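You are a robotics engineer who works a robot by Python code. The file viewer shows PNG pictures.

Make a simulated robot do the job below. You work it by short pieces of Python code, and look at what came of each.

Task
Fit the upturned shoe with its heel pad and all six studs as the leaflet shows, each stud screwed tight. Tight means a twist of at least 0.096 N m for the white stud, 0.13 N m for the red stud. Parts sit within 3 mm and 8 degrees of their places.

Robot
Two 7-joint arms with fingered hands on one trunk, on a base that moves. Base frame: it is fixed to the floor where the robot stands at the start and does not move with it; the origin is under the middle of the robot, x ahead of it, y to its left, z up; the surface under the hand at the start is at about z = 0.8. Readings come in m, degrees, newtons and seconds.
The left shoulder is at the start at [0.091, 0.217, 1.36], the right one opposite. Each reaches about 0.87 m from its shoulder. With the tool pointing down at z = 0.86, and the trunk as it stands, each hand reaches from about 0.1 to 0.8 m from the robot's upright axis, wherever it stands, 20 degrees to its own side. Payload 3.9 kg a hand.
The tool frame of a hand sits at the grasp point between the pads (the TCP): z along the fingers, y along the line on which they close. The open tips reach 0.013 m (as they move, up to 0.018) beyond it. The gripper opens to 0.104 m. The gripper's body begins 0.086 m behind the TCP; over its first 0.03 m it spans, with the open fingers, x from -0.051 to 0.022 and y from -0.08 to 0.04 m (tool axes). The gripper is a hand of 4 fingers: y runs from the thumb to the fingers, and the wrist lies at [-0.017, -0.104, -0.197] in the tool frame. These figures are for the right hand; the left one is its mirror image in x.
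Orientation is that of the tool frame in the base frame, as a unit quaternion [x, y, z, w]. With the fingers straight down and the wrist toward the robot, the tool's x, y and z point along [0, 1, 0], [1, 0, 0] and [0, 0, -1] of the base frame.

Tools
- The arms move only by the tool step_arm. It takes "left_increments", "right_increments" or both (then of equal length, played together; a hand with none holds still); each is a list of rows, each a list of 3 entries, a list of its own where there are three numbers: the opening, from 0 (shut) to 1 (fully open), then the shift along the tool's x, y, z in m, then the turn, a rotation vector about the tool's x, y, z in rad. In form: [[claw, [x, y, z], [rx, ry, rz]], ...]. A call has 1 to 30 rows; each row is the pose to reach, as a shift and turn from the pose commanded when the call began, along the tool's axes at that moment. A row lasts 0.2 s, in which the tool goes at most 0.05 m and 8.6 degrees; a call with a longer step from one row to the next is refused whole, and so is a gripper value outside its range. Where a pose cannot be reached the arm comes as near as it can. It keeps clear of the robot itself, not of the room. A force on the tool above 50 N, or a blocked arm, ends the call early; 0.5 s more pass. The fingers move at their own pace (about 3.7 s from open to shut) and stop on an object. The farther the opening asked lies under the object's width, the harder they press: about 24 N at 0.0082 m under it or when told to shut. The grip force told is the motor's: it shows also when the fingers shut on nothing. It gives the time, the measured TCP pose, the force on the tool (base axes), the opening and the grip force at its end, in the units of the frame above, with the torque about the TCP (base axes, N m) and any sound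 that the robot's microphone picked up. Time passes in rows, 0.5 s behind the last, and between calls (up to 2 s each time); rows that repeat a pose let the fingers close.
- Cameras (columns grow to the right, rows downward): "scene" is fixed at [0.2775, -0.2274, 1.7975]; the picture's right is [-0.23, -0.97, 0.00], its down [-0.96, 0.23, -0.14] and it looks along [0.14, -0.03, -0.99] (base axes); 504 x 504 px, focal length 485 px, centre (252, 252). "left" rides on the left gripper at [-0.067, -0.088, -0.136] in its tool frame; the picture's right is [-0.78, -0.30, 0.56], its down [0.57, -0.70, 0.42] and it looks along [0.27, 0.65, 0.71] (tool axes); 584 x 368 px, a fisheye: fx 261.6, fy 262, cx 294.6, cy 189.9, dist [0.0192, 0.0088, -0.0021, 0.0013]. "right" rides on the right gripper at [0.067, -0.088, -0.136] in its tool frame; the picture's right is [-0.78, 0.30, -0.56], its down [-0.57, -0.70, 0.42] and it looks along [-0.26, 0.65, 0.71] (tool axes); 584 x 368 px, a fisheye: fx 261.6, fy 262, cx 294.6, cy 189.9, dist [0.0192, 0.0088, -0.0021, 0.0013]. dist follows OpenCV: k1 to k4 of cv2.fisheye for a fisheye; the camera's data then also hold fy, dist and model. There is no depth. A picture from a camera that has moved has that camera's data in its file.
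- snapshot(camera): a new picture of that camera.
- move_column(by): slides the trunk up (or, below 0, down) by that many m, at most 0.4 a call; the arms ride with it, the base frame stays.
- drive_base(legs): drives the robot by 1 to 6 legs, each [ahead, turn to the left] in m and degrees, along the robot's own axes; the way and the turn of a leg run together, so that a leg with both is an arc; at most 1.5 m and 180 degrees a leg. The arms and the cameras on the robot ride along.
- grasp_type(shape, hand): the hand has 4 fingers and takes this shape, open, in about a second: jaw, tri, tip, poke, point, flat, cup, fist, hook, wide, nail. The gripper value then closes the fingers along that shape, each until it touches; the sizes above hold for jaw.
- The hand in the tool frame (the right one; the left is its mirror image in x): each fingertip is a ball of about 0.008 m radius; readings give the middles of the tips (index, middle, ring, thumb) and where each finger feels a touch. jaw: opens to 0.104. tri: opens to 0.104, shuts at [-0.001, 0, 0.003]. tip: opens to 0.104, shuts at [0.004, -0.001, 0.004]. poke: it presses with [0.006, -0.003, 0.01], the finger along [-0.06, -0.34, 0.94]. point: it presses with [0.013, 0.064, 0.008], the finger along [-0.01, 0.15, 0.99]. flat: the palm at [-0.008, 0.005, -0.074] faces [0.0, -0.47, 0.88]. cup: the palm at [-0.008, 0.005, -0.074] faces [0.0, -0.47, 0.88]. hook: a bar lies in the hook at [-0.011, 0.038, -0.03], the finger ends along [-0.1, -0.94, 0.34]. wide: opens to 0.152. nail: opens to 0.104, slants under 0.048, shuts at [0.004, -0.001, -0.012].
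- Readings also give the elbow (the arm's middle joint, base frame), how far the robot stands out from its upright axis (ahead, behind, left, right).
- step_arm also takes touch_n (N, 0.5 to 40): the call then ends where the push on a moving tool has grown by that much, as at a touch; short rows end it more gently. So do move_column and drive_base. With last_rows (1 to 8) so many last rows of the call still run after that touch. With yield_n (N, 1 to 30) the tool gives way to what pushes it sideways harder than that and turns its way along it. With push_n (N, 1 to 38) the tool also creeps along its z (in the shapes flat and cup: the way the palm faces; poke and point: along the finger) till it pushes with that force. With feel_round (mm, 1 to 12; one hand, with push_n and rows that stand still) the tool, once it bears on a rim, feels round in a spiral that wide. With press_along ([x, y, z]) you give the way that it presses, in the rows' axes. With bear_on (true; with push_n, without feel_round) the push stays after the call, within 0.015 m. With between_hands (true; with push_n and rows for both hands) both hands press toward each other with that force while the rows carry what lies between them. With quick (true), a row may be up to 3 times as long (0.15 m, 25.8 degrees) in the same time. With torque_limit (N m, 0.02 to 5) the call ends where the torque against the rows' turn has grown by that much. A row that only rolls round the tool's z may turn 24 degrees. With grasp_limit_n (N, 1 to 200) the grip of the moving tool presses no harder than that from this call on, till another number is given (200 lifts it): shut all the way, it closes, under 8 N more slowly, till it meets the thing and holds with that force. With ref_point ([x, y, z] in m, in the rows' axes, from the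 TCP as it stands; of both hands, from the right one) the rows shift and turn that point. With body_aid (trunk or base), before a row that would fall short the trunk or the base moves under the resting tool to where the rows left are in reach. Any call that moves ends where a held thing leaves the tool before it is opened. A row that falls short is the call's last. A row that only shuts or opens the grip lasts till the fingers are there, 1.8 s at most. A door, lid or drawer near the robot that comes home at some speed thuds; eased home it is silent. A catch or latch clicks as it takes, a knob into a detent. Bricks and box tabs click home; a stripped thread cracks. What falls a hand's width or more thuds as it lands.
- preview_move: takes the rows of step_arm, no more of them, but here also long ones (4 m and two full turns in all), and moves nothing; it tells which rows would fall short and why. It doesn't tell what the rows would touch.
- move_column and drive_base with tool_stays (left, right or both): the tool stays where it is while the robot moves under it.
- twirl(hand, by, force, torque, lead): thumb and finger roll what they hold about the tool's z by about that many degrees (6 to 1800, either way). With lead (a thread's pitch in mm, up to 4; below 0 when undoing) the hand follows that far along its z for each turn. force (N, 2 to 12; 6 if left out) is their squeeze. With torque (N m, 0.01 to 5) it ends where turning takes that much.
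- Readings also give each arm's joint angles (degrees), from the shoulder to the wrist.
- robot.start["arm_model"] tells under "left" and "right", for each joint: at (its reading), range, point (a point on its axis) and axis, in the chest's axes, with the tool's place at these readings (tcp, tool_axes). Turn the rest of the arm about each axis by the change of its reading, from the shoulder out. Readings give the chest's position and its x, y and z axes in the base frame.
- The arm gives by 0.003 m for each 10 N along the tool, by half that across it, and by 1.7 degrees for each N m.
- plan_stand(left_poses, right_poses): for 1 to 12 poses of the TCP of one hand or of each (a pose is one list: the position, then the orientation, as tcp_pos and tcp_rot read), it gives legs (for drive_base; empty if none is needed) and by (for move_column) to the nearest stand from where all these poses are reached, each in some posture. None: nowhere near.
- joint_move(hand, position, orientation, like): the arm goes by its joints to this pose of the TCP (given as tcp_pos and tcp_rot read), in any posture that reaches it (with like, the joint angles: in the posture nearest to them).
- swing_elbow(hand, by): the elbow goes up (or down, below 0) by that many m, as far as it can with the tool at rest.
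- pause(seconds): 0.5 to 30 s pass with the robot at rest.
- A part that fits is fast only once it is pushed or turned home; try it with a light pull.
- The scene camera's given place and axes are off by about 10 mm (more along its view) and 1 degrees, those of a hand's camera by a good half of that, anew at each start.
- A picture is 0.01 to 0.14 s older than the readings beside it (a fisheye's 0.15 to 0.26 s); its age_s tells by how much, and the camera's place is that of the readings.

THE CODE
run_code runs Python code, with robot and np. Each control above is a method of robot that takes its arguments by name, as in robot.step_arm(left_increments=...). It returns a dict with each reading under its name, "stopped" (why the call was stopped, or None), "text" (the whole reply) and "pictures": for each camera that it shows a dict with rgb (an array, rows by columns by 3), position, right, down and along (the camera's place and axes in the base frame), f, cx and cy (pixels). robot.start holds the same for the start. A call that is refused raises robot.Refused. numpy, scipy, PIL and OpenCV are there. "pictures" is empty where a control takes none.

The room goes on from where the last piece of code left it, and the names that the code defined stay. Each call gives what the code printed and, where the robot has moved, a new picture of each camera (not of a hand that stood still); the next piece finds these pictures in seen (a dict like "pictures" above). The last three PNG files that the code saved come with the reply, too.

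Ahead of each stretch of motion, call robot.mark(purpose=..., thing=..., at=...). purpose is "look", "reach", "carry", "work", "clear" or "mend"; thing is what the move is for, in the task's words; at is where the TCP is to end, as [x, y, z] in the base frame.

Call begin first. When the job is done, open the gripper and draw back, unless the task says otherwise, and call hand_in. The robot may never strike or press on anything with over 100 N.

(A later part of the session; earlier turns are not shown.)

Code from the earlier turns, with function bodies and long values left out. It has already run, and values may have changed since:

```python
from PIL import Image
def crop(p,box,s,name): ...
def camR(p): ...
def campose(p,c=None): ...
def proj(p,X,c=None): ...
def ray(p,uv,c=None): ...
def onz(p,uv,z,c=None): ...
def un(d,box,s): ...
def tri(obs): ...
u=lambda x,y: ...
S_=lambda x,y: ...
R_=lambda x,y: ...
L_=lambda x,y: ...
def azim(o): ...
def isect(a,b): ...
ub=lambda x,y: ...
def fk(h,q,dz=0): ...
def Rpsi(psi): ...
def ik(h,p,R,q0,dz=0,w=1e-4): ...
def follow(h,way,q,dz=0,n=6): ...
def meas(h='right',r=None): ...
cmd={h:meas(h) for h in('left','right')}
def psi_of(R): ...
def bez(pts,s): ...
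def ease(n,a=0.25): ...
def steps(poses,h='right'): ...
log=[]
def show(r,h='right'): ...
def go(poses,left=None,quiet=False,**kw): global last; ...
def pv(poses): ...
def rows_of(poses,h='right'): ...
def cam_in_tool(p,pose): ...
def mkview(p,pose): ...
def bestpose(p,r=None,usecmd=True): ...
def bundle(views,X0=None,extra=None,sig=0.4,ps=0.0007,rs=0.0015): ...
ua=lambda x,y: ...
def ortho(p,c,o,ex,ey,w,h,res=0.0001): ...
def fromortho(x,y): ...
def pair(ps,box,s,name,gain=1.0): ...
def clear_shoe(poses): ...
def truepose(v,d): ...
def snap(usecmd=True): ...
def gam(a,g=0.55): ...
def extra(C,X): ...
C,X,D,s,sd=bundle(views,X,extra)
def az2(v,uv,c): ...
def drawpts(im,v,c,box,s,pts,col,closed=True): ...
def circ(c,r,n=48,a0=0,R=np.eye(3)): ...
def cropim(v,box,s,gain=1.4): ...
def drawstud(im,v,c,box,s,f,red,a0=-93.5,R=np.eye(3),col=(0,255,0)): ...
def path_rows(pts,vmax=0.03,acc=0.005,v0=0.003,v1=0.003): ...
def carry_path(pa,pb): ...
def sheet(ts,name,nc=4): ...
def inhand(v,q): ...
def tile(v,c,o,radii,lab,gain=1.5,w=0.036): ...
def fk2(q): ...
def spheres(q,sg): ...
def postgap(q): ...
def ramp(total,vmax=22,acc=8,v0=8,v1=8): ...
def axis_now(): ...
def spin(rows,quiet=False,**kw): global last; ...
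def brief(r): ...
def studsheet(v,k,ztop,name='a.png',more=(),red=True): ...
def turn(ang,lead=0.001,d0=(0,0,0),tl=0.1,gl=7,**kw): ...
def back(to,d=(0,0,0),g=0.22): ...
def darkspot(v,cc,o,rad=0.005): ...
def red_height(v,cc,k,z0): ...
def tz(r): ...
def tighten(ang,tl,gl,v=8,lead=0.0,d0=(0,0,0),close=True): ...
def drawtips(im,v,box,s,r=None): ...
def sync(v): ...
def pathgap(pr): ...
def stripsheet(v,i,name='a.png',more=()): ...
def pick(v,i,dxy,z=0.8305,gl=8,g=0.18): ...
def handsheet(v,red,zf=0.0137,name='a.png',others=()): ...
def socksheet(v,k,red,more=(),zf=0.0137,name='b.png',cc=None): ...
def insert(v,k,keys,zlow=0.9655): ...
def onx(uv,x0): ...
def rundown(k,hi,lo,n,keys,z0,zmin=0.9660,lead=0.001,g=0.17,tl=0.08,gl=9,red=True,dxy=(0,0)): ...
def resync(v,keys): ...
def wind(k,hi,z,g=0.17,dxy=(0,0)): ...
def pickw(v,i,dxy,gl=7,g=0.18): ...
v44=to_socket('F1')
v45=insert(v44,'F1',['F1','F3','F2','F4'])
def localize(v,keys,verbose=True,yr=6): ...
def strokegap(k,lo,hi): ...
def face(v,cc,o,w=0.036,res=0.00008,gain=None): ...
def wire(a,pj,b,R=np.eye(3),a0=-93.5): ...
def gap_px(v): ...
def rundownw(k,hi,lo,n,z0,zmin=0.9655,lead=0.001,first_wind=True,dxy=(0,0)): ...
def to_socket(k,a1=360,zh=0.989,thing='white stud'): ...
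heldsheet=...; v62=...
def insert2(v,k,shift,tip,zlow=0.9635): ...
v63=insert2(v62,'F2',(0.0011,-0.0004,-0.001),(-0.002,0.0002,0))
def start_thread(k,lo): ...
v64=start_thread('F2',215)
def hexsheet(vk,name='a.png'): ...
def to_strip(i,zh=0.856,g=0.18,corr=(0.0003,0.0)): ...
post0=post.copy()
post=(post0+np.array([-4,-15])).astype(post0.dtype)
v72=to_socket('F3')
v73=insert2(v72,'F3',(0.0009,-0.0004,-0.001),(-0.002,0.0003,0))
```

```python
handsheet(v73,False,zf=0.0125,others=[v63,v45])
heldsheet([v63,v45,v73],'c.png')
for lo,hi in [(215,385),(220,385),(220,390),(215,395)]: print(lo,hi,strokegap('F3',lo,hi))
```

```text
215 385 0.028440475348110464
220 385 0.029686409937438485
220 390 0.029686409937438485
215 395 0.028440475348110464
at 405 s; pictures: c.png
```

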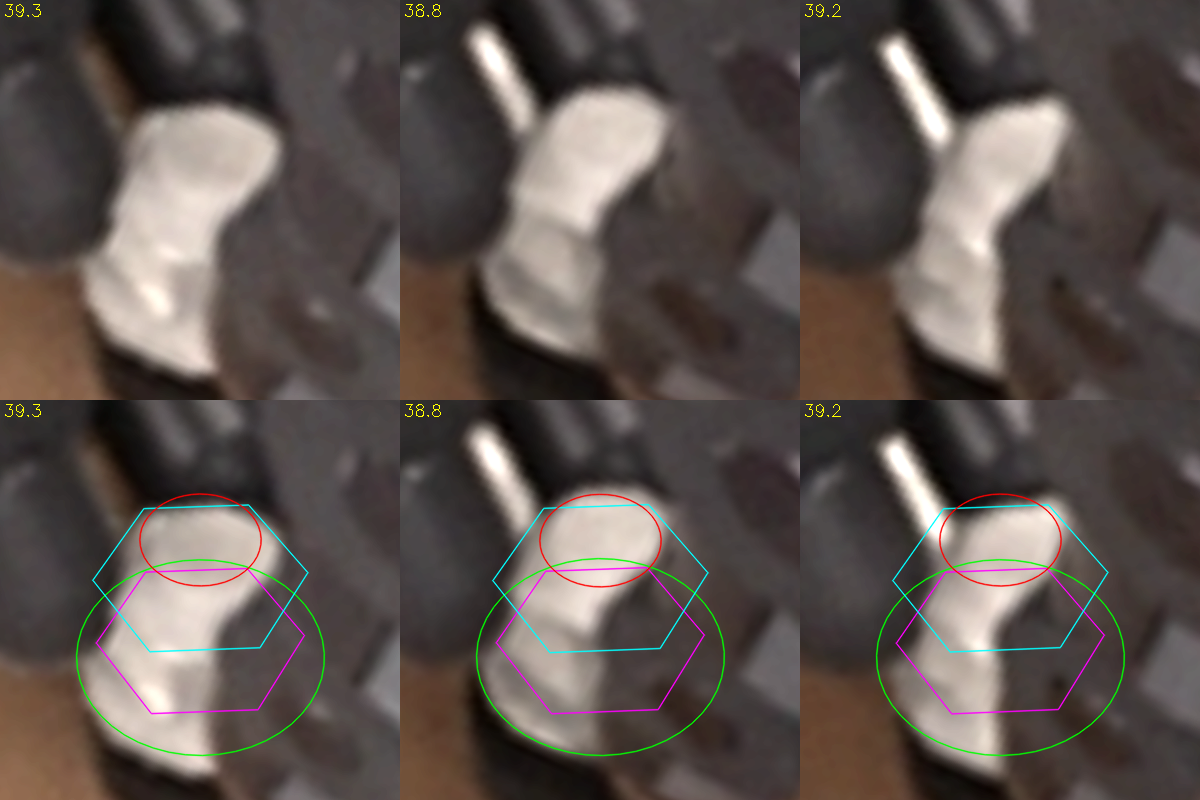

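```python
v74=start_thread('F3',220)
heldsheet([v64,v74],'c.png')
for r in log:
    if 'right_tcp_pos' in r and 320<r['t']<394: brief(r)
```

```text
t 407.5 axis [ 0.4798 -0.2829  0.9666] psi 219.8 F [2.9, -1.4, 1.7] T [0.05, -0.02, 0.0] gap 0.0082 grip 9.1 post 34 tips [0.0073, 0.0088, 0.0027] [-0.0009, -0.0133, 0.0033] touch [[0.0047, 0.0046, 0.0053], [-0.0082, 0.009, 0.01], None, [-0.0018, -0.0083, 0.003]] []
pose cands [ 0.4813 -0.284   0.9666] [ 0.4825 -0.2836  0.967 ]
(np.float64(0.0105), np.float64(0.0039000000000000007))
t 322.9 axis [ 0.4384 -0.2275  0.9882] psi 359.8 F [1.0, -0.1, -0.1] T [0.0, 0.02, -0.01] gap 0.0084 grip 5.0 post 82 tips [0.008, 0.0109, 0.0039] [-0.0006, -0.0138, 0.0029] touch [[0.0046, 0.005, 0.004], [-0.0076, 0.0088, 0.0105], None, [-0.0022, -0.0083, 0.0024]] []
t 325.6 axis [ 0.438  -0.2265  0.9682] psi 359.8 F [-0.1, 0.1, -0.1] T [-0.03, -0.07, -0.04] gap 0.0097 grip 6.1 post 77 tips [0.0077, 0.009, 0.0043] [0.0008, -0.0146, 0.0031] touch [[0.0046, 0.0049, 0.0036], [-0.0074, 0.0086, 0.0116], None, [-0.0023, -0.008, 0.0035]] ["stopped in row 11 (right hand): the force on the tool changed by as much as was asked; the commanded pose now lies on the row's line, as far along as the tool got"]
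t 328.5 axis [ 0.4381 -0.2276  0.9682] psi 214.7 F [1.9, -0.1, 2.5] T [0.01, 0.06, -0.01] gap 0.0081 grip 9.0 post 43 tips [0.0086, 0.0084, 0.0032] [0.0003, -0.0136, 0.0033] touch [[0.0048, 0.0033, 0.0045], [-0.0084, 0.0085, 0.0109], None, [-0.0035, -0.0098, 0.0026]] []
t 332.0 axis [ 0.4357 -0.2267  0.9659] psi 35.2 F [-1.0, -0.1, 0.0] T [0.0, 0.03, 0.02] gap 0.0186 grip 0.0 post 56 tips [0.0083, 0.0158, 0.0039] [0.0003, -0.0186, 0.0028] touch None []
t 335.4 axis [ 0.4375 -0.2262  0.9662] psi 214.9 F [3.1, 1.9, -0.5] T [0.04, 0.03, -0.04] gap 0.0085 grip 8.4 post 43 tips [0.0082, 0.0093, 0.0035] [-0.0011, -0.0127, 0.003] touch [[0.0037, 0.006, 0.0024], [-0.0078, 0.0089, 0.0088], None, [-0.0024, -0.0078, 0.0036]] []
t 338.9 axis [ 0.4362 -0.2266  0.9675] psi 35.4 F [-0.5, 0.1, -0.4] T [0.0, 0.02, -0.01] gap 0.0181 grip 0.0 post 56 tips [0.0077, 0.0173, 0.0048] [-0.0002, -0.0179, 0.0029] touch None []
t 342.4 axis [ 0.4383 -0.2277  0.9677] psi 214.8 F [2.6, -1.8, 1.8] T [0.0, 0.02, 0.04] gap 0.0038 grip 9.2 post 42 tips [0.0071, 0.0082, 0.0051] [0.0003, -0.0138, 0.0036] touch [[0.0051, 0.0051, 0.0045], [-0.0078, 0.0084, 0.0089], None, [-0.0025, -0.0066, 0.0035]] []
t 345.9 axis [ 0.4371 -0.2275  0.9666] psi 35.2 F [-0.2, -0.5, 0.1] T [0.02, 0.01, 0.0] gap 0.0165 grip 0.0 post 56 tips [0.009, 0.017, 0.0036] [0.0001, -0.018, 0.0028] touch None []
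t 349.4 axis [ 0.4386 -0.227   0.9659] psi 214.6 F [3.3, 0.9, -0.9] T [0.04, 0.0, 0.0] gap 0.0064 grip 8.7 post 43 tips [0.0084, 0.0096, 0.003] [-0.0011, -0.0127, 0.0027] touch [[0.0028, 0.0054, 0.0027], [-0.007, 0.0083, 0.0077], None, [-0.001, -0.0071, 0.0027]] []
t 352.9 axis [ 0.4381 -0.2263  0.9656] psi 35.1 F [0.7, -0.7, -0.6] T [-0.03, 0.01, -0.01] gap 0.0192 grip 0.0 post 55 tips [0.0082, 0.0161, 0.0039] [0.0001, -0.0181, 0.0035] touch None []
t 356.4 axis [ 0.4374 -0.2263  0.9658] psi 214.7 F [0.4, 2.0, 0.1] T [-0.01, 0.01, 0.03] gap 0.0062 grip 9.3 post 43 tips [0.008, 0.0102, 0.0043] [-0.0005, -0.0134, 0.0029] touch [[0.0026, 0.006, 0.0041], [-0.0068, 0.0083, 0.0091], None, [-0.001, -0.0069, 0.0022]] []
t 359.9 axis [ 0.4363 -0.2266  0.965 ] psi 35.3 F [0.4, -0.7, -0.4] T [0.02, 0.0, -0.01] gap 0.0178 grip 0.1 post 57 tips [0.0083, 0.0162, 0.0022] [-0.0001, -0.0177, 0.003] touch None []
t 363.4 axis [ 0.4386 -0.2256  0.9653] psi 215.0 F [0.8, 1.7, -0.1] T [0.02, 0.06, 0.0] gap 0.0081 grip 8.5 post 44 tips [0.0075, 0.0113, 0.0032] [-0.001, -0.0132, 0.003] touch [[0.0032, 0.0063, 0.0031], [-0.0076, 0.009, 0.0089], None, [-0.0012, -0.0075, 0.0031]] []
t 366.9 axis [ 0.4377 -0.2269  0.9651] psi 35.2 F [0.2, -0.4, -0.5] T [0.01, 0.02, -0.01] gap 0.0195 grip 0.0 post 56 tips [0.0082, 0.0165, 0.0043] [-0.0004, -0.0185, 0.0021] touch None []
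t 370.4 axis [ 0.4381 -0.2279  0.9657] psi 214.6 F [2.3, -1.4, 0.5] T [0.01, 0.01, 0.02] gap 0.0064 grip 8.7 post 43 tips [0.0081, 0.0089, 0.0037] [-0.0016, -0.0133, 0.0023] touch [[0.0036, 0.0062, 0.0039], [-0.0076, 0.0092, 0.0101], None, [-0.0007, -0.0067, 0.0029]] []
t 373.9 axis [ 0.4372 -0.2259  0.9667] psi 35.2 F [-0.1, -0.6, -1.0] T [0.01, -0.03, 0.0] gap 0.0163 grip 0.0 post 56 tips [0.0087, 0.0156, 0.004] [-0.0006, -0.0179, 0.0029] touch None []
t 378.2 axis [ 0.4379 -0.2261  0.9667] psi 324.8 F [-0.3, 1.3, -0.3] T [-0.06, -0.04, 0.11] gap 0.0082 grip 18.2 post 65 tips [0.0082, 0.0086, 0.0033] [-0.0018, -0.0128, 0.0013] touch [[0.003, 0.0073, 0.0029], [-0.007, 0.0099, 0.0115], None, [-0.0014, -0.0068, 0.0033]] ['stopped in row 14 (right hand): the torque grew by the amount asked; the commanded pose is now the measured one']
t 381.0 axis [ 0.439  -0.2247  0.9671] psi 302.9 F [3.2, 2.3, 2.1] T [-0.02, 0.01, 0.07] gap 0.0075 grip 18.0 post 54 tips [0.0082, 0.0086, 0.0033] [0.0051, -0.0077, 0.0027] touch [[0.0026, 0.0058, 0.0035], [-0.0079, 0.0068, 0.0065], None, [0.0014, -0.0032, 0.0031]] []
t 383.6 axis [ 0.437  -0.227   0.9648] psi 345.0 F [-0.9, 0.0, 0.4] T [0.02, -0.05, 0.0] gap 0.0176 grip 0.2 post 76 tips [0.0081, 0.0133, 0.0027] [0.0049, -0.0128, 0.0018] touch [[0.0028, 0.0084, 0.0031], None, None, [0.0032, -0.0056, 0.0026]] []
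t 384.5 axis [ 0.4381 -0.2277  0.9654] psi 344.7 F [-0.8, -0.4, -0.3] T [-0.01, -0.03, -0.01] gap 0.027 grip 0.1 post 76 tips [0.0092, 0.0214, 0.004] [-0.0003, -0.0226, 0.0026] touch None []
t 386.1 axis [ 0.4364 -0.2254  0.9662] psi 332.9 F [-2.5, 1.3, 3.4] T [0.01, 0.01, -0.02] gap 0.0116 grip 20.0 post 73 tips [0.0084, 0.0111, 0.0028] [-0.0002, -0.0107, 0.0016] touch [[0.003, 0.0075, 0.0033], [-0.0059, 0.0089, 0.006], None, [0.0005, -0.005, 0.0045]] []
t 388.5 axis [ 0.4387 -0.226   0.9694] psi 310.1 F [0.3, 2.6, 4.0] T [0.03, 0.03, 0.01] gap 0.0111 grip 4.8 post 58 tips [0.0081, 0.0094, 0.0033] [0.003, -0.0114, 0.0022] touch [[0.0026, 0.007, 0.0057], [-0.007, 0.0081, 0.0063], None, [-0.0015, -0.0054, 0.0065]] ['stopped in row 7 (right hand): the torque grew by the amount asked; the commanded pose is now the measured one']
t 393.8 axis [ 0.5683 -0.3097  0.8554] psi 272.2 F [0.4, -0.7, -0.4] T [-0.01, -0.04, 0.0] gap 0.0188 grip 0.1 post 58 tips [0.008, 0.0171, 0.0047] [0.0004, -0.0188, 0.0037] touch None []
at 408 s; pictures: scene, right, c.png
```

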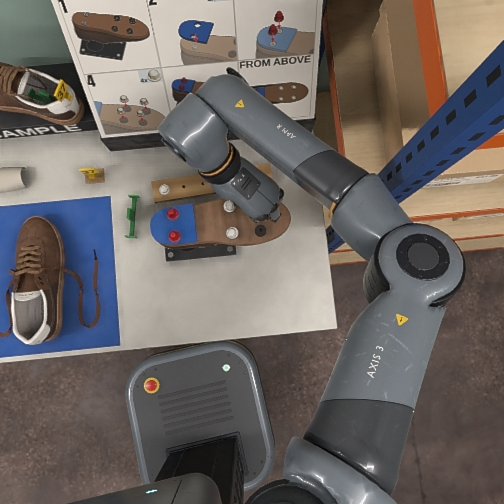

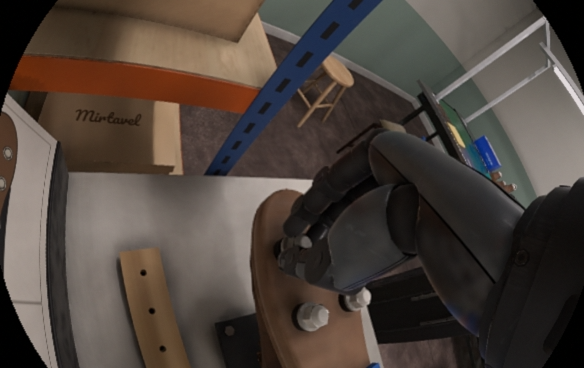

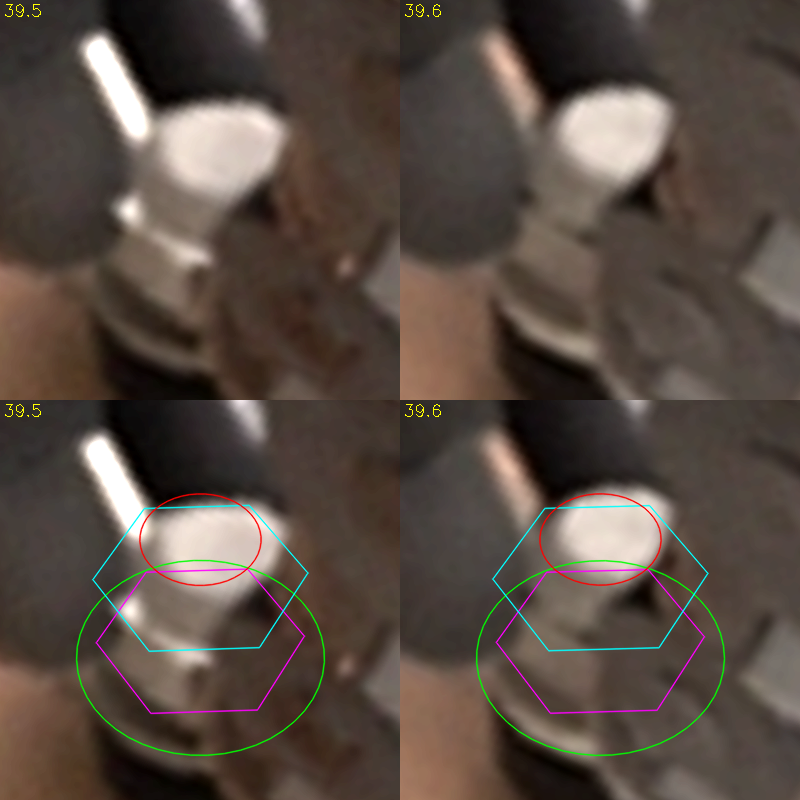

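```python
print(cmd['right'][0])
vs=rundownw('F3',392,215,3,0.9677,zmin=0.9660,lead=0.0009,dxy=(-0.0002,-0.0002))
heldsheet(vs,'c.png')
```

```text
[ 0.4806 -0.2837  0.9661]
t 412.4 axis [ 0.4794 -0.2824  0.9664] psi 32.1 F [0.3, 0.3, -0.3] T [-0.01, 0.01, -0.03] gap 0.0159 grip 0.1 post 32 tips [0.008, 0.0154, 0.0039] [-0.0011, -0.0167, 0.0028] touch None []
t 415.7 axis [ 0.4796 -0.2833  0.9662] psi 214.6 F [3.1, -0.6, 1.4] T [-0.03, 0.02, 0.01] gap 0.007 grip 9.1 post 30 tips [0.008, 0.009, 0.0035] [0.0, -0.0128, 0.0031] touch [[0.0035, 0.0059, 0.0062], [-0.0078, 0.0092, 0.0082], None, [-0.0009, -0.0061, 0.0028]] []
pose cands [ 0.481  -0.2846  0.9662] [ 0.4813 -0.2835  0.9664]
   flange z in tool 0.0103 gap 0.0037 tz 0.013
t 419.4 axis [ 0.4795 -0.2822  0.9667] psi 31.9 F [1.0, -0.3, 0.6] T [0.01, 0.02, 0.03] gap 0.017 grip 0.1 post 30 tips [0.0083, 0.0171, 0.0041] [-0.0002, -0.0176, 0.0027] touch None []
t 422.9 axis [ 0.4788 -0.2843  0.9661] psi 214.5 F [2.9, -2.1, 1.5] T [-0.05, 0.02, -0.01] gap 0.0068 grip 9.6 post 29 tips [0.0066, 0.0079, 0.003] [-0.0002, -0.0139, 0.0032] touch [[0.0031, 0.0046, 0.0037], [-0.0076, 0.0077, 0.0079], None, [-0.0017, -0.0085, 0.0035]] []
pose cands [ 0.4801 -0.2856  0.9661] [ 0.48   -0.2841  0.9668]
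   flange z in tool 0.0105 gap 0.0038 tz -0.009
t 426.5 axis [ 0.4799 -0.282   0.967 ] psi 31.8 F [-0.7, -0.4, -0.5] T [-0.01, -0.01, 0.03] gap 0.0165 grip 0.0 post 27 tips [0.0085, 0.0168, 0.0039] [-0.0001, -0.0182, 0.0037] touch None []
t 430.3 axis [ 0.4784 -0.283   0.9667] psi 214.7 F [1.0, -4.9, 2.4] T [-0.06, -0.03, 0.0] gap 0.0062 grip 8.9 post 29 tips [0.0071, 0.008, 0.0037] [-0.0002, -0.0141, 0.0028] touch [[0.0038, 0.0051, 0.0049], [-0.0074, 0.0086, 0.0083], None, [-0.0001, -0.0069, 0.0031]] []
pose cands [ 0.4798 -0.2843  0.9667] [ 0.4801 -0.2846  0.9664]
   flange z in tool 0.0103 gap 0.0024 tz -0.005
at 430 s; pictures: scene, right, c.png
```

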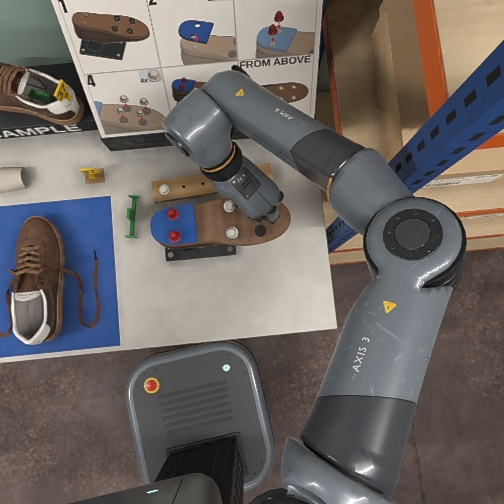

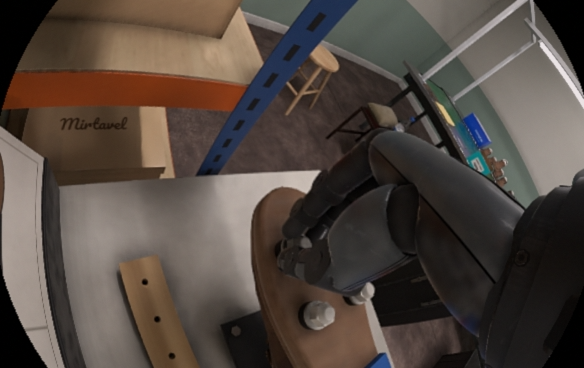

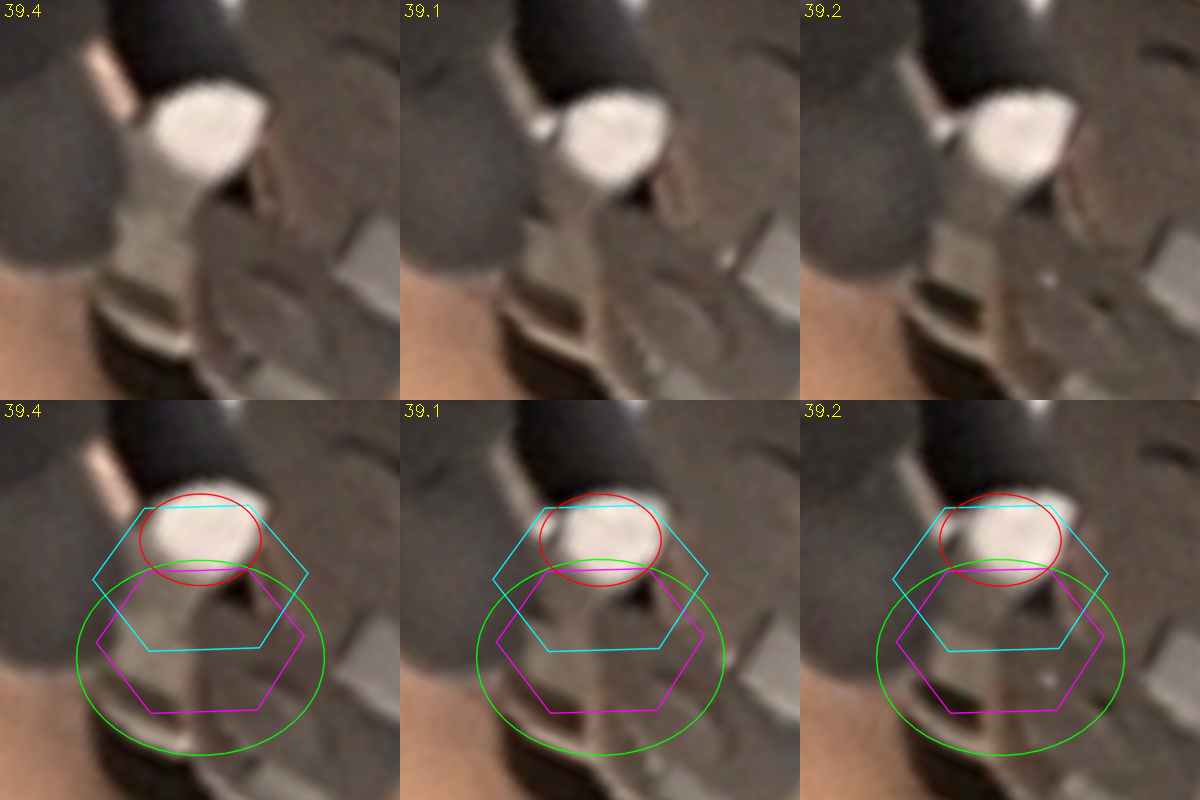

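```python
vsF3=list(vs)
for v in [v74]+vsF3:
    try:
        cc,x=localize(v,['S4h','S5h','S6h']); print(v['pose'][0],x[:3],v['pose'][0]+x[:3])
    except Exception as e: print(e)
Image.fromarray(np.hstack([cropim(v,(265,228,315,278),8,2.0) for v in [v74]+vsF3])).save('a.png')
```

```text
loc shift mm [-0.686  -0.1992  0.0745] rot deg [-0.0025  0.0069  3.6719] res px 0.44
[ 0.4819 -0.2838  0.9668] [-0.0007 -0.0002  0.0001] [ 0.4812 -0.284   0.9669]
loc shift mm [ 0.1336  0.1499 -0.2046] rot deg [ 0.0073 -0.0152  4.9801] res px 0.23
[ 0.4811 -0.2841  0.9663] [ 0.0001  0.0001 -0.0002] [ 0.4813 -0.2839  0.9661]
loc shift mm [-0.1548 -0.5963 -0.4825] rot deg [-0.0143 -0.0004  2.3737] res px 0.24
[ 0.48   -0.2849  0.9664] [-0.0002 -0.0006 -0.0005] [ 0.4799 -0.2855  0.9659]
loc shift mm [ 0.8156 -0.5102 -0.3519] rot deg [-0.0131 -0.0308  3.2077] res px 0.31
[ 0.48   -0.2845  0.9665] [ 0.0008 -0.0005 -0.0004] [ 0.4808 -0.285   0.9662]
at 430 s; pictures: a.png
```

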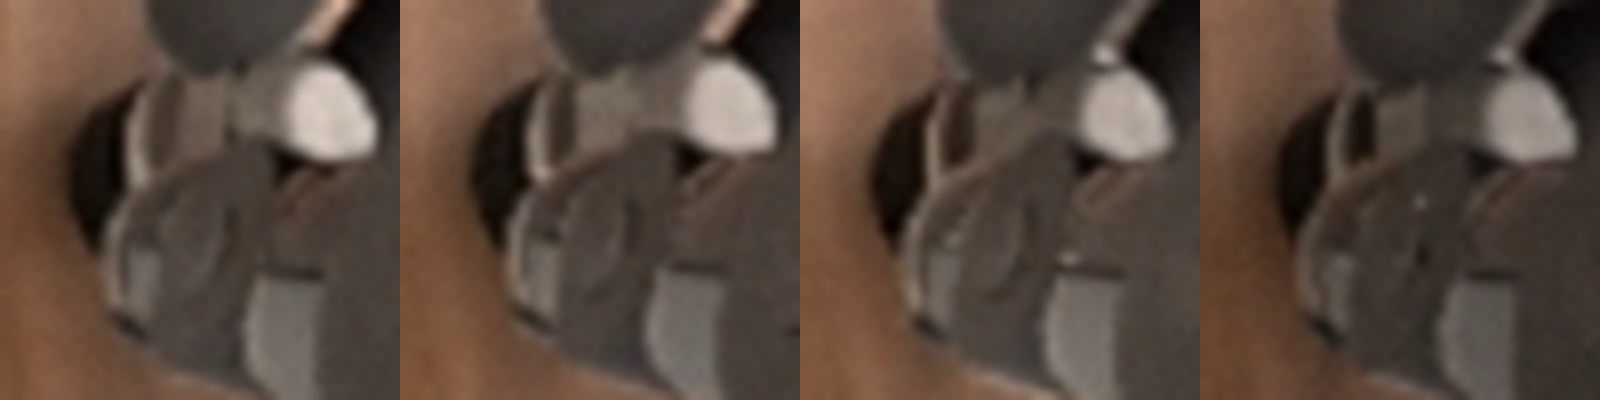

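```python
vs=rundownw('F3',392,215,3,0.9667,zmin=0.9660,lead=0.0009,dxy=(0.0001,-0.0007)); vsF3+=vs
Image.fromarray(np.hstack([cropim(v,(265,228,315,278),8,2.0) for v in vsF3[-4:]])).save('a.png')
```

```text
t 434.4 axis [ 0.48   -0.2817  0.9648] psi 31.8 F [0.4, -0.3, -0.1] T [-0.01, 0.0, -0.02] gap 0.0162 grip 0.0 post 29 tips [0.0083, 0.0178, 0.0045] [0.0003, -0.0164, 0.0023] touch None []
t 438.0 axis [ 0.4793 -0.2824  0.9655] psi 214.3 F [-0.1, -2.4, 2.8] T [0.0, 0.09, 0.01] gap 0.0037 grip 8.8 post 30 tips [0.008, 0.0104, 0.0034] [0.0003, -0.013, 0.0029] touch [[0.0027, 0.0059, 0.0037], [-0.0083, 0.0094, 0.0089], None, [0.0002, -0.0066, 0.0041]] []
pose cands [ 0.4806 -0.2837  0.9655] [ 0.4805 -0.2829  0.9653]
   flange z in tool 0.0111 gap 0.0025 tz 0.007
t 441.7 axis [ 0.4803 -0.2819  0.9644] psi 32.1 F [-0.5, -0.3, -0.7] T [0.04, 0.02, -0.02] gap 0.0184 grip 0.1 post 27 tips [0.0082, 0.0172, 0.0042] [0.0005, -0.0185, 0.0029] touch None []
t 445.3 axis [ 0.4792 -0.2841  0.9647] psi 214.8 F [-0.5, -3.8, 0.0] T [-0.04, 0.04, 0.03] gap 0.0073 grip 9.1 post 29 tips [0.0072, 0.008, 0.0042] [-0.0001, -0.0139, 0.0018] touch [[0.0026, 0.0051, 0.0043], [-0.008, 0.0091, 0.0092], None, [-0.0009, -0.0084, 0.0024]] []
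pose cands [ 0.4806 -0.2853  0.9647] [ 0.4799 -0.2847  0.966 ]
   flange z in tool 0.0117 gap 0.0009 tz 0.024
t 449.8 axis [ 0.479  -0.2814  0.9648] psi 32.1 F [0.7, -0.2, -0.9] T [-0.01, -0.02, -0.02] gap 0.0183 grip 0.2 post 25 tips [0.0081, 0.016, 0.0041] [0.0, -0.0181, 0.0029] touch None []
t 453.3 axis [ 0.4796 -0.2823  0.9645] psi 214.6 F [1.2, -4.2, 0.4] T [-0.02, 0.03, 0.04] gap 0.0072 grip 8.9 post 30 tips [0.0085, 0.0087, 0.0048] [-0.0009, -0.0134, 0.003] touch [[0.0032, 0.0062, 0.0043], [-0.0073, 0.0102, 0.0083], None, [-0.0009, -0.0068, 0.0028]] []
pose cands [ 0.481  -0.2836  0.9645] [ 0.4823 -0.282   0.965 ]
   flange z in tool 0.0104 gap 0.0021 tz 0.036
at 453 s; pictures: scene, a.png
```

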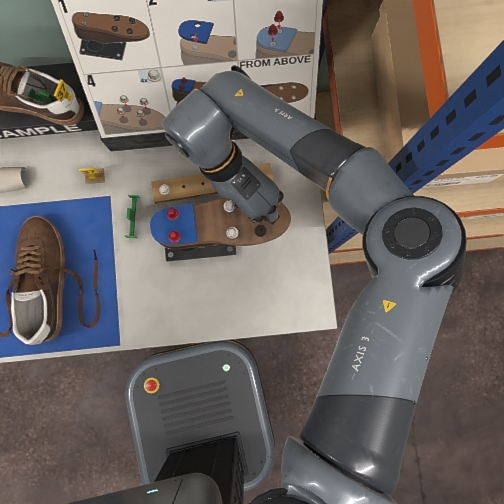

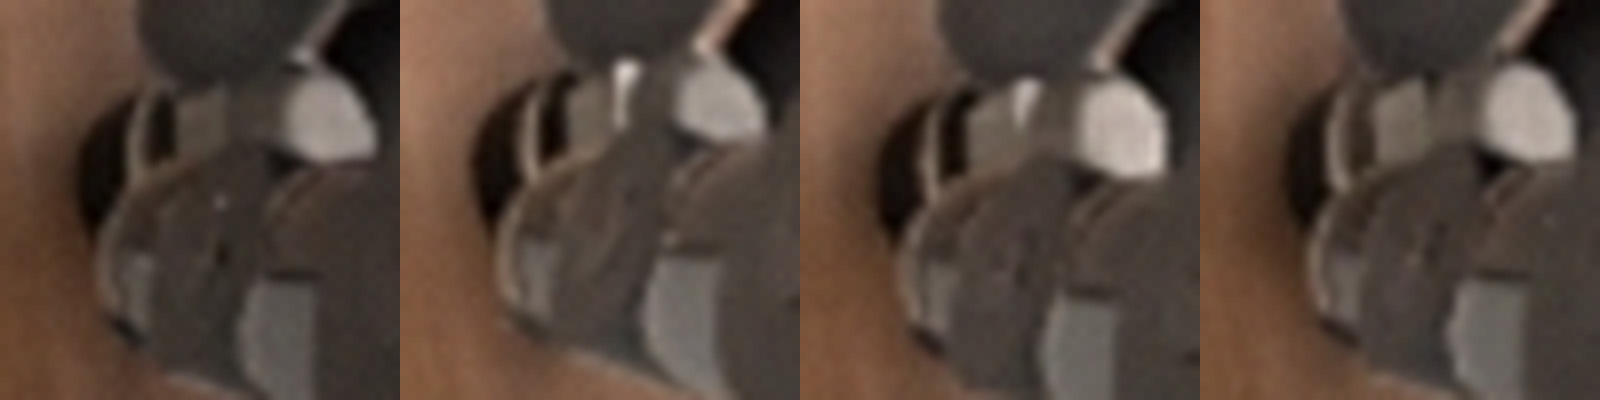

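```python
r=wind('F3',390,0.9672,dxy=(0.0,-0.0008)); v75=snap(False)
r=tighten(165,0.14,18,v=6); v76=snap(False); print(gap_px(v76)); print([l for l in r['text'].split('\n') if 'sound' in l or 'torque' in l])
Image.fromarray(np.hstack([cropim(v,(265,228,315,278),8,1.6) for v in [v75,v76]])).save('a.png')
```

```text
t 456.8 axis [ 0.4788 -0.2796  0.9657] psi 29.8 F [1.0, 0.3, -0.2] T [0.02, 0.01, 0.03] gap 0.0159 grip 0.0 post 27 tips [0.0081, 0.0167, 0.0038] [-0.0008, -0.019, 0.0031] touch None []
pose cands [ 0.4776 -0.2782  0.9657] [ 0.478  -0.2794  0.9662]
t 460.7 axis [ 0.4802 -0.2815  0.9658] psi 331.8 F [-0.7, -0.8, -0.4] T [-0.08, -0.06, 0.14] gap 0.0041 grip 17.9 post 55 tips [0.0061, 0.0093, 0.0039] [-0.0017, -0.0128, 0.0028] touch [[0.0028, 0.0068, 0.0035], [-0.0072, 0.01, 0.0117], None, [-0.0013, -0.0072, 0.0027]] ['stopped in row 12 (right hand): the torque grew by the amount asked; the commanded pose is now the measured one']
tz 0.141
pose cands [ 0.4807 -0.2797  0.9658] [ 0.4796 -0.2783  0.9652]
(np.float64(0.0103), np.float64(0.0008000000000000004))
['left_torque: [0.01, 0.01, 0.01]', 'right_torque: [-0.08, -0.06, 0.14]', 'stopped in row 12 (right hand): the torque grew by the amount asked; the commanded pose is now the measured one']
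at 461 s; pictures: scene, right, a.png
```

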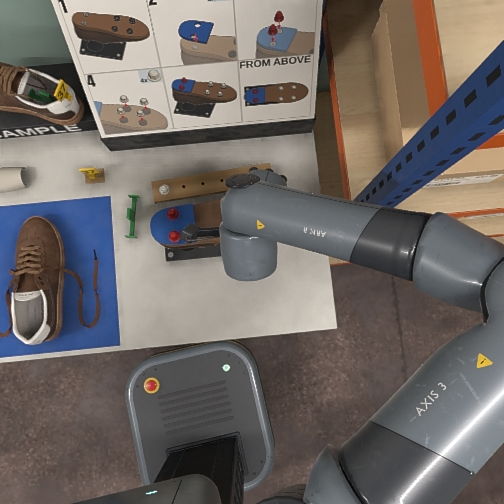

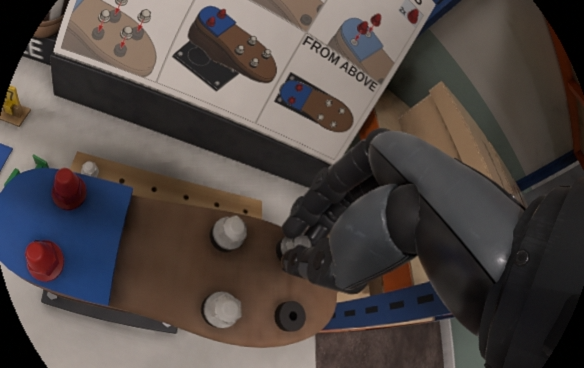

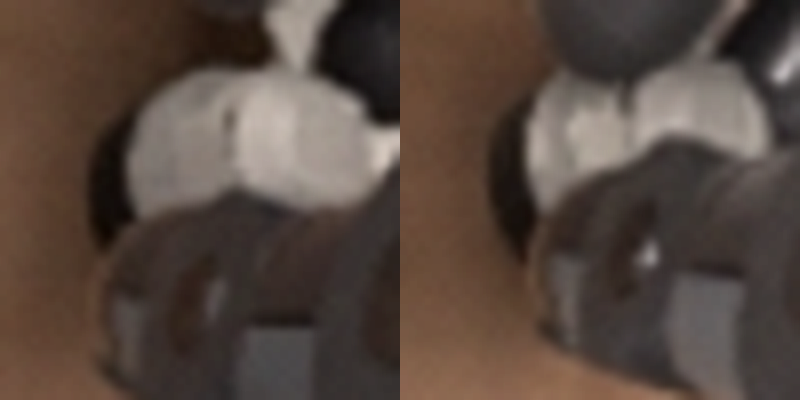

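```python
for i in range(2):
    r=robot.pause(seconds=0.5); last=r; log.append(r); brief(r)
v77=snap(False); print(gap_px(v77))
heldsheet([v75,v76,v77],'c.png')
for r in log:
    if 'right_tcp_pos' in r and 255<r['t']<315: brief(r)
```

```text
t 461.2 axis [ 0.4802 -0.2816  0.9657] psi 331.8 F [-0.4, -0.3, 0.3] T [-0.07, -0.1, 0.15] gap 0.0046 grip 18.1 post 55 tips [0.0061, 0.0093, 0.0039] [-0.0014, -0.0129, 0.0026] touch [[0.0034, 0.0066, 0.0034], [-0.0064, 0.0102, 0.012], None, [-0.0005, -0.0073, 0.0029]] []
t 461.7 axis [ 0.4802 -0.2816  0.9656] psi 331.8 F [-1.1, -0.3, -0.3] T [-0.07, -0.08, 0.17] gap 0.0048 grip 18.1 post 56 tips [0.0061, 0.0093, 0.0039] [-0.0011, -0.0131, 0.0035] touch [[0.0037, 0.0076, 0.0038], [-0.0074, 0.0102, 0.0121], None, [-0.0005, -0.0069, 0.0033]] []
pose cands [ 0.4807 -0.2798  0.9656] [ 0.4794 -0.2783  0.965 ]
(np.float64(0.0102), np.float64(0.0008999999999999998))
t 255.2 axis [ 0.485  -0.2345  0.9677] psi 211.7 F [-0.9, -3.5, -0.4] T [-0.02, 0.02, 0.01] gap 0.0071 grip 9.1 post 54 tips [0.007, 0.009, 0.0034] [-0.0007, -0.0132, 0.0032] touch [[0.0045, 0.0046, 0.0037], [-0.0074, 0.0091, 0.0113], None, [-0.002, -0.007, 0.003]] []
t 258.7 axis [ 0.4858 -0.2324  0.9689] psi 30.3 F [-0.4, 0.5, -0.3] T [-0.03, -0.03, -0.02] gap 0.0177 grip 0.1 post 37 tips [0.0077, 0.0172, 0.0036] [0.0001, -0.0174, 0.0037] touch None []
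t 262.3 axis [ 0.4856 -0.2332  0.967 ] psi 211.3 F [0.8, -2.9, -0.3] T [0.01, 0.05, 0.04] gap 0.0081 grip 9.2 post 53 tips [0.0084, 0.009, 0.0037] [0.0007, -0.0126, 0.0025] touch [[0.0028, 0.0047, 0.004], [-0.0078, 0.0092, 0.0095], None, [-0.0008, -0.0074, 0.0038]] []
t 265.9 axis [ 0.4869 -0.2319  0.9679] psi 30.2 F [-0.2, -0.8, -0.3] T [-0.02, -0.04, 0.03] gap 0.0175 grip 0.0 post 36 tips [0.0074, 0.0167, 0.0043] [-0.0001, -0.0177, 0.0025] touch None []
t 269.4 axis [ 0.4843 -0.2334  0.9671] psi 211.4 F [0.0, -2.6, 1.0] T [0.03, 0.1, 0.0] gap 0.0045 grip 9.2 post 54 tips [0.0075, 0.0084, 0.0034] [0.0007, -0.0137, 0.0028] touch [[0.0029, 0.0049, 0.0034], [-0.0072, 0.0084, 0.0102], None, [-0.0006, -0.0075, 0.003]] []
t 273.1 axis [ 0.4852 -0.2317  0.9687] psi 30.2 F [-0.3, -0.8, 0.6] T [0.01, 0.01, -0.01] gap 0.0169 grip 0.2 post 36 tips [0.0084, 0.0167, 0.0042] [0.0001, -0.0181, 0.003] touch None []
t 276.8 axis [ 0.4853 -0.2336  0.9665] psi 211.6 F [-1.5, -3.8, 0.4] T [-0.02, 0.04, 0.07] gap 0.0074 grip 9.3 post 54 tips [0.0069, 0.0082, 0.0046] [-0.0001, -0.0138, 0.0036] touch [[0.003, 0.005, 0.0036], [-0.0068, 0.0089, 0.0095], None, [-0.0018, -0.0065, 0.0033]] []
t 280.2 axis [ 0.4859 -0.2305  0.9663] psi 30.3 F [0.5, 0.2, -0.3] T [0.03, 0.01, 0.02] gap 0.0165 grip 0.0 post 36 tips [0.0078, 0.0172, 0.0041] [0.0001, -0.019, 0.0032] touch None []
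t 283.7 axis [ 0.4862 -0.2332  0.966 ] psi 211.6 F [1.4, -2.4, 0.0] T [-0.01, 0.03, 0.0] gap 0.0058 grip 8.7 post 53 tips [0.0081, 0.0103, 0.0041] [-0.001, -0.0136, 0.003] touch [[0.0034, 0.0069, 0.0034], [-0.0064, 0.01, 0.0102], None, [-0.001, -0.0064, 0.0031]] []
t 287.2 axis [ 0.4865 -0.2315  0.9655] psi 30.1 F [0.0, -0.4, 0.0] T [0.02, 0.01, 0.0] gap 0.0166 grip 0.0 post 36 tips [0.008, 0.0169, 0.0044] [-0.0005, -0.0185, 0.0033] touch None []
t 290.9 axis [ 0.4857 -0.2336  0.9652] psi 211.4 F [1.3, -2.7, 0.2] T [-0.03, 0.07, 0.11] gap 0.006 grip 8.5 post 54 tips [0.0081, 0.0101, 0.0033] [-0.0009, -0.0128, 0.0029] touch [[0.0028, 0.0081, 0.0032], [-0.0067, 0.0101, 0.0114], None, [0.0003, -0.0071, 0.0033]] []
t 292.7 axis [ 0.4868 -0.2338  0.9656] psi 199.5 F [-0.4, -3.1, 0.3] T [0.0, 0.07, 0.16] gap 0.0037 grip 16.3 post 49 tips [0.0072, 0.0096, 0.0043] [-0.0009, -0.0128, 0.0029] touch [[0.0027, 0.0071, 0.0043], [-0.0071, 0.0105, 0.0134], None, [-0.0018, -0.0067, 0.0028]] ['stopped in row 5 (right hand): the torque grew by the amount asked; the commanded pose is now the measured one']
t 295.8 axis [ 0.4868 -0.2321  0.9677] psi 324.8 F [0.1, -0.5, -0.3] T [0.0, 0.01, 0.04] gap 0.0161 grip 0.0 post 48 tips [0.0086, 0.0171, 0.004] [-0.0003, -0.018, 0.0026] touch None []
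t 297.1 axis [ 0.4846 -0.2317  0.9679] psi 324.8 F [-0.3, -0.2, 1.2] T [-0.05, -0.01, 0.02] gap 0.0048 grip 11.4 post 48 tips [0.0087, 0.0089, 0.0043] [-0.0011, -0.0124, 0.0025] touch [[0.0037, 0.0077, 0.0049], [-0.0066, 0.0095, 0.0099], None, [-0.0003, -0.0059, 0.0046]] []
t 303.3 axis [ 0.4858 -0.2337  0.9721] psi 224.8 F [0.6, -1.4, 9.6] T [0.03, 0.06, 0.09] gap 0.0038 grip 5.6 post 54 tips [0.0072, 0.0074, 0.0026] [-0.0028, -0.0088, 0.0014] touch [[0.0031, 0.0056, 0.0092], [-0.0067, 0.0071, 0.0102], None, [-0.0022, -0.0049, 0.0069]] []
t 306.9 axis [ 0.4861 -0.2319  0.9655] psi 325.0 F [0.1, -0.1, -0.5] T [0.0, -0.01, 0.05] gap 0.0163 grip 0.1 post 47 tips [0.0081, 0.0158, 0.0044] [-0.0002, -0.0168, 0.0029] touch None []
t 308.2 axis [ 0.4844 -0.2326  0.9669] psi 324.6 F [-0.1, 0.5, 1.1] T [-0.03, 0.0, 0.04] gap 0.0065 grip 17.9 post 48 tips [0.0076, 0.0099, 0.0043] [-0.0012, -0.0116, 0.0013] touch [[0.003, 0.0067, 0.0044], [-0.0076, 0.0096, 0.006], None, [0.0002, -0.0057, 0.0043]] []
t 310.4 axis [ 0.486  -0.2306  0.9677] psi 306.0 F [1.9, 1.7, 0.9] T [-0.04, 0.02, 0.17] gap 0.0064 grip 17.8 post 48 tips [0.0075, 0.0095, 0.0037] [-0.0017, -0.0124, 0.0019] touch [[0.0028, 0.0075, 0.0039], [-0.0074, 0.0087, 0.0063], None, [-0.0014, -0.0069, 0.004]] ['stopped in row 6 (right hand): the torque grew by the amount asked; the commanded pose is now the measured one']
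t 314.6 axis [ 0.575  -0.1912  0.8561] psi 271.8 F [0.4, -0.1, -0.3] T [0.04, 0.03, -0.01] gap 0.0193 grip 0.2 post 128 tips [0.008, 0.0173, 0.0038] [0.0, -0.018, 0.0029] touch None []
at 462 s; pictures: scene, c.png
```

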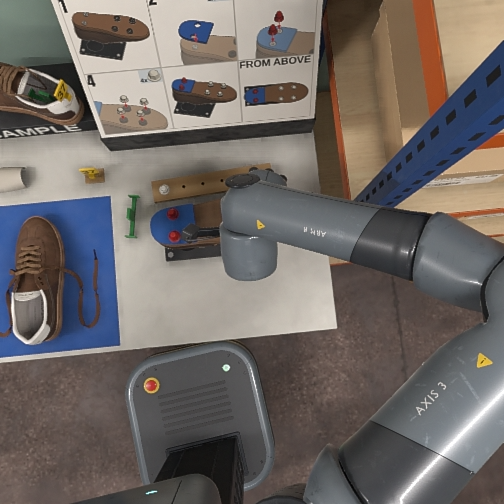

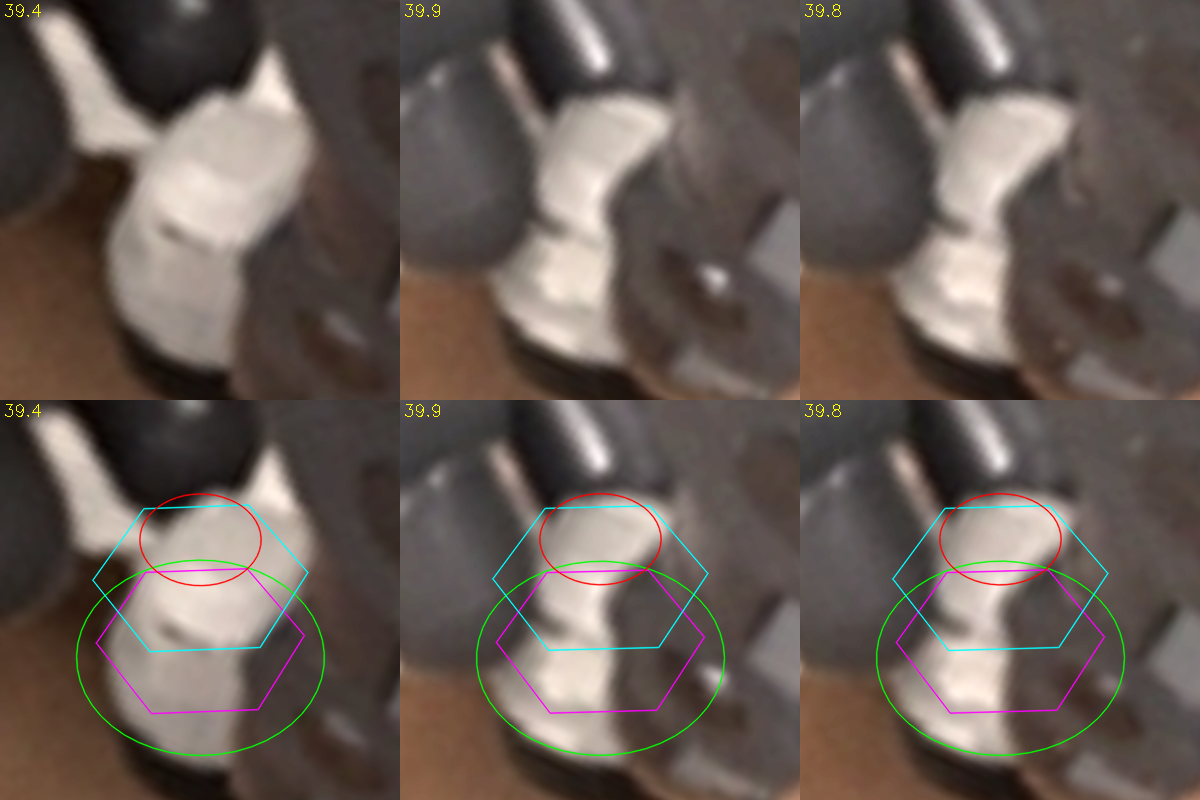

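```python
cc=resync(v77,['F4','S3h','S4h','S5h'])
z=cmd['right'][0][2]; print(z, axis_now())
r=wind('F3',342,z+0.0013,dxy=(0.0,-0.0004))
r=spin([(0.0,(0,0,0),0)],quiet=True,grasp_limit_n=18); v78=snap(False); print(gap_px(v78))
heldsheet([v77,v78],'c.png')
```

```text
loc shift mm [ 0.1261 -0.4954 -1.1234] rot deg [-0.0275  0.0217  0.0658] res px 0.18
resync [ 0.4802 -0.2796  0.9652] 331.71101014411084 tilt [ 0.0123 -0.0091]
0.9651843142795118 [ 0.4797 -0.2813  0.9652]
t 463.8 axis [ 0.4785 -0.2832  0.9673] psi 341.4 F [0.7, 0.2, 0.0] T [0.03, 0.0, 0.02] gap 0.0177 grip 0.1 post 62 tips [0.0076, 0.0172, 0.0039] [-0.0004, -0.0178, 0.0032] touch None []
t 465.1 axis [ 0.4772 -0.2822  0.9669] psi 341.5 F [-2.4, 0.3, -0.4] T [0.01, 0.02, 0.03] gap 0.0081 grip 17.5 post 63 tips [0.0084, 0.0106, 0.0029] [-0.0009, -0.0114, 0.003] touch [[0.0027, 0.0086, 0.0029], [-0.0072, 0.0077, 0.0058], None, [0.0001, -0.0063, 0.0025]] []
pose cands [ 0.4774 -0.2804  0.9669] [ 0.4776 -0.2797  0.9661]
(np.float64(0.0126), np.float64(0.0012000000000000014))
at 465 s; pictures: scene, right, c.png
```

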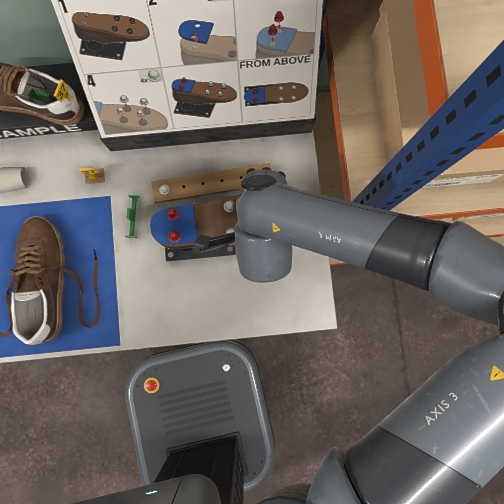

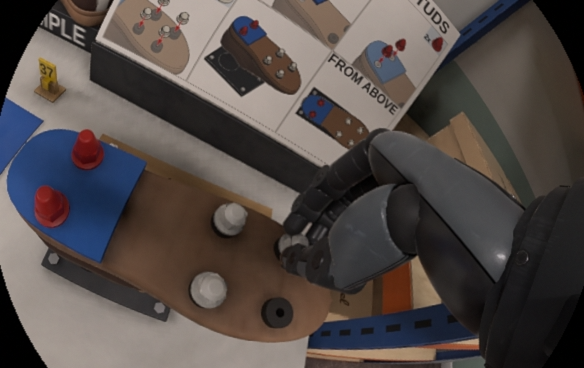

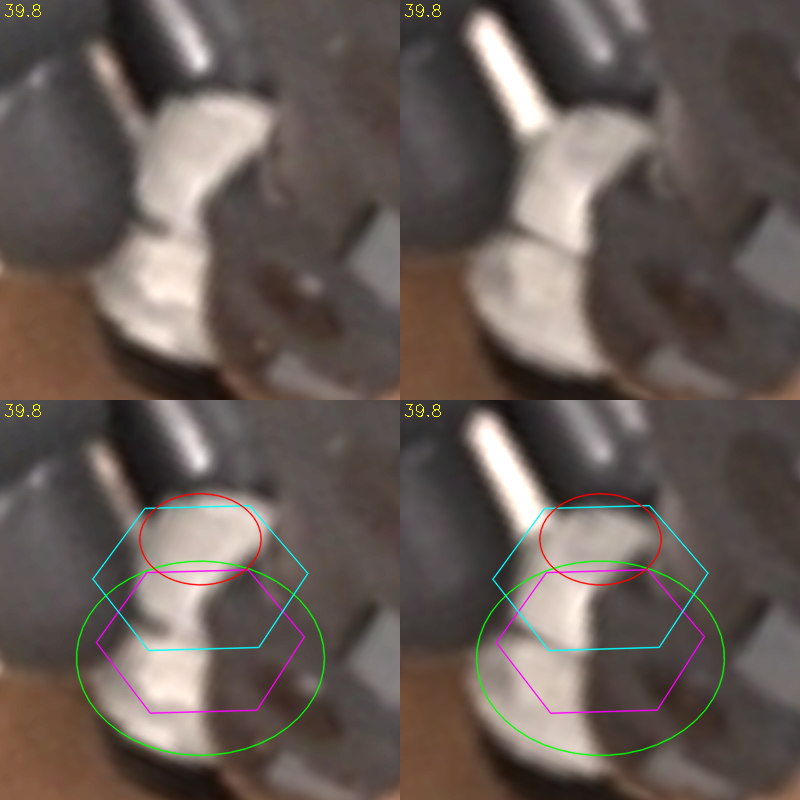

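```python
r=tighten(30,0.125,18,v=4,close=False); v79=snap(False); print(gap_px(v79))
print([l for l in r['text'].split('\n') if 'sound' in l or 'heard' in l])
heldsheet([v78,v79],'c.png')
```

```text
t 468.0 axis [ 0.4781 -0.282   0.9721] psi 311.7 F [-2.7, 0.5, 9.1] T [0.05, 0.01, 0.01] gap 0.0058 grip 4.7 post 50 tips [0.0072, 0.0068, 0.0028] [0.0042, -0.0071, 0.0022] touch [[0.0061, 0.0038, 0.0081], [-0.0069, 0.0057, 0.0116], None, [0.0017, -0.0034, 0.0058]] []
tz 0.015
pose cands [ 0.4792 -0.2805  0.9721] [ 0.4792 -0.2806  0.9721]
(np.float64(0.0184), np.float64(0.0013000000000000008))
[]
at 468 s; pictures: scene, right, c.png
```

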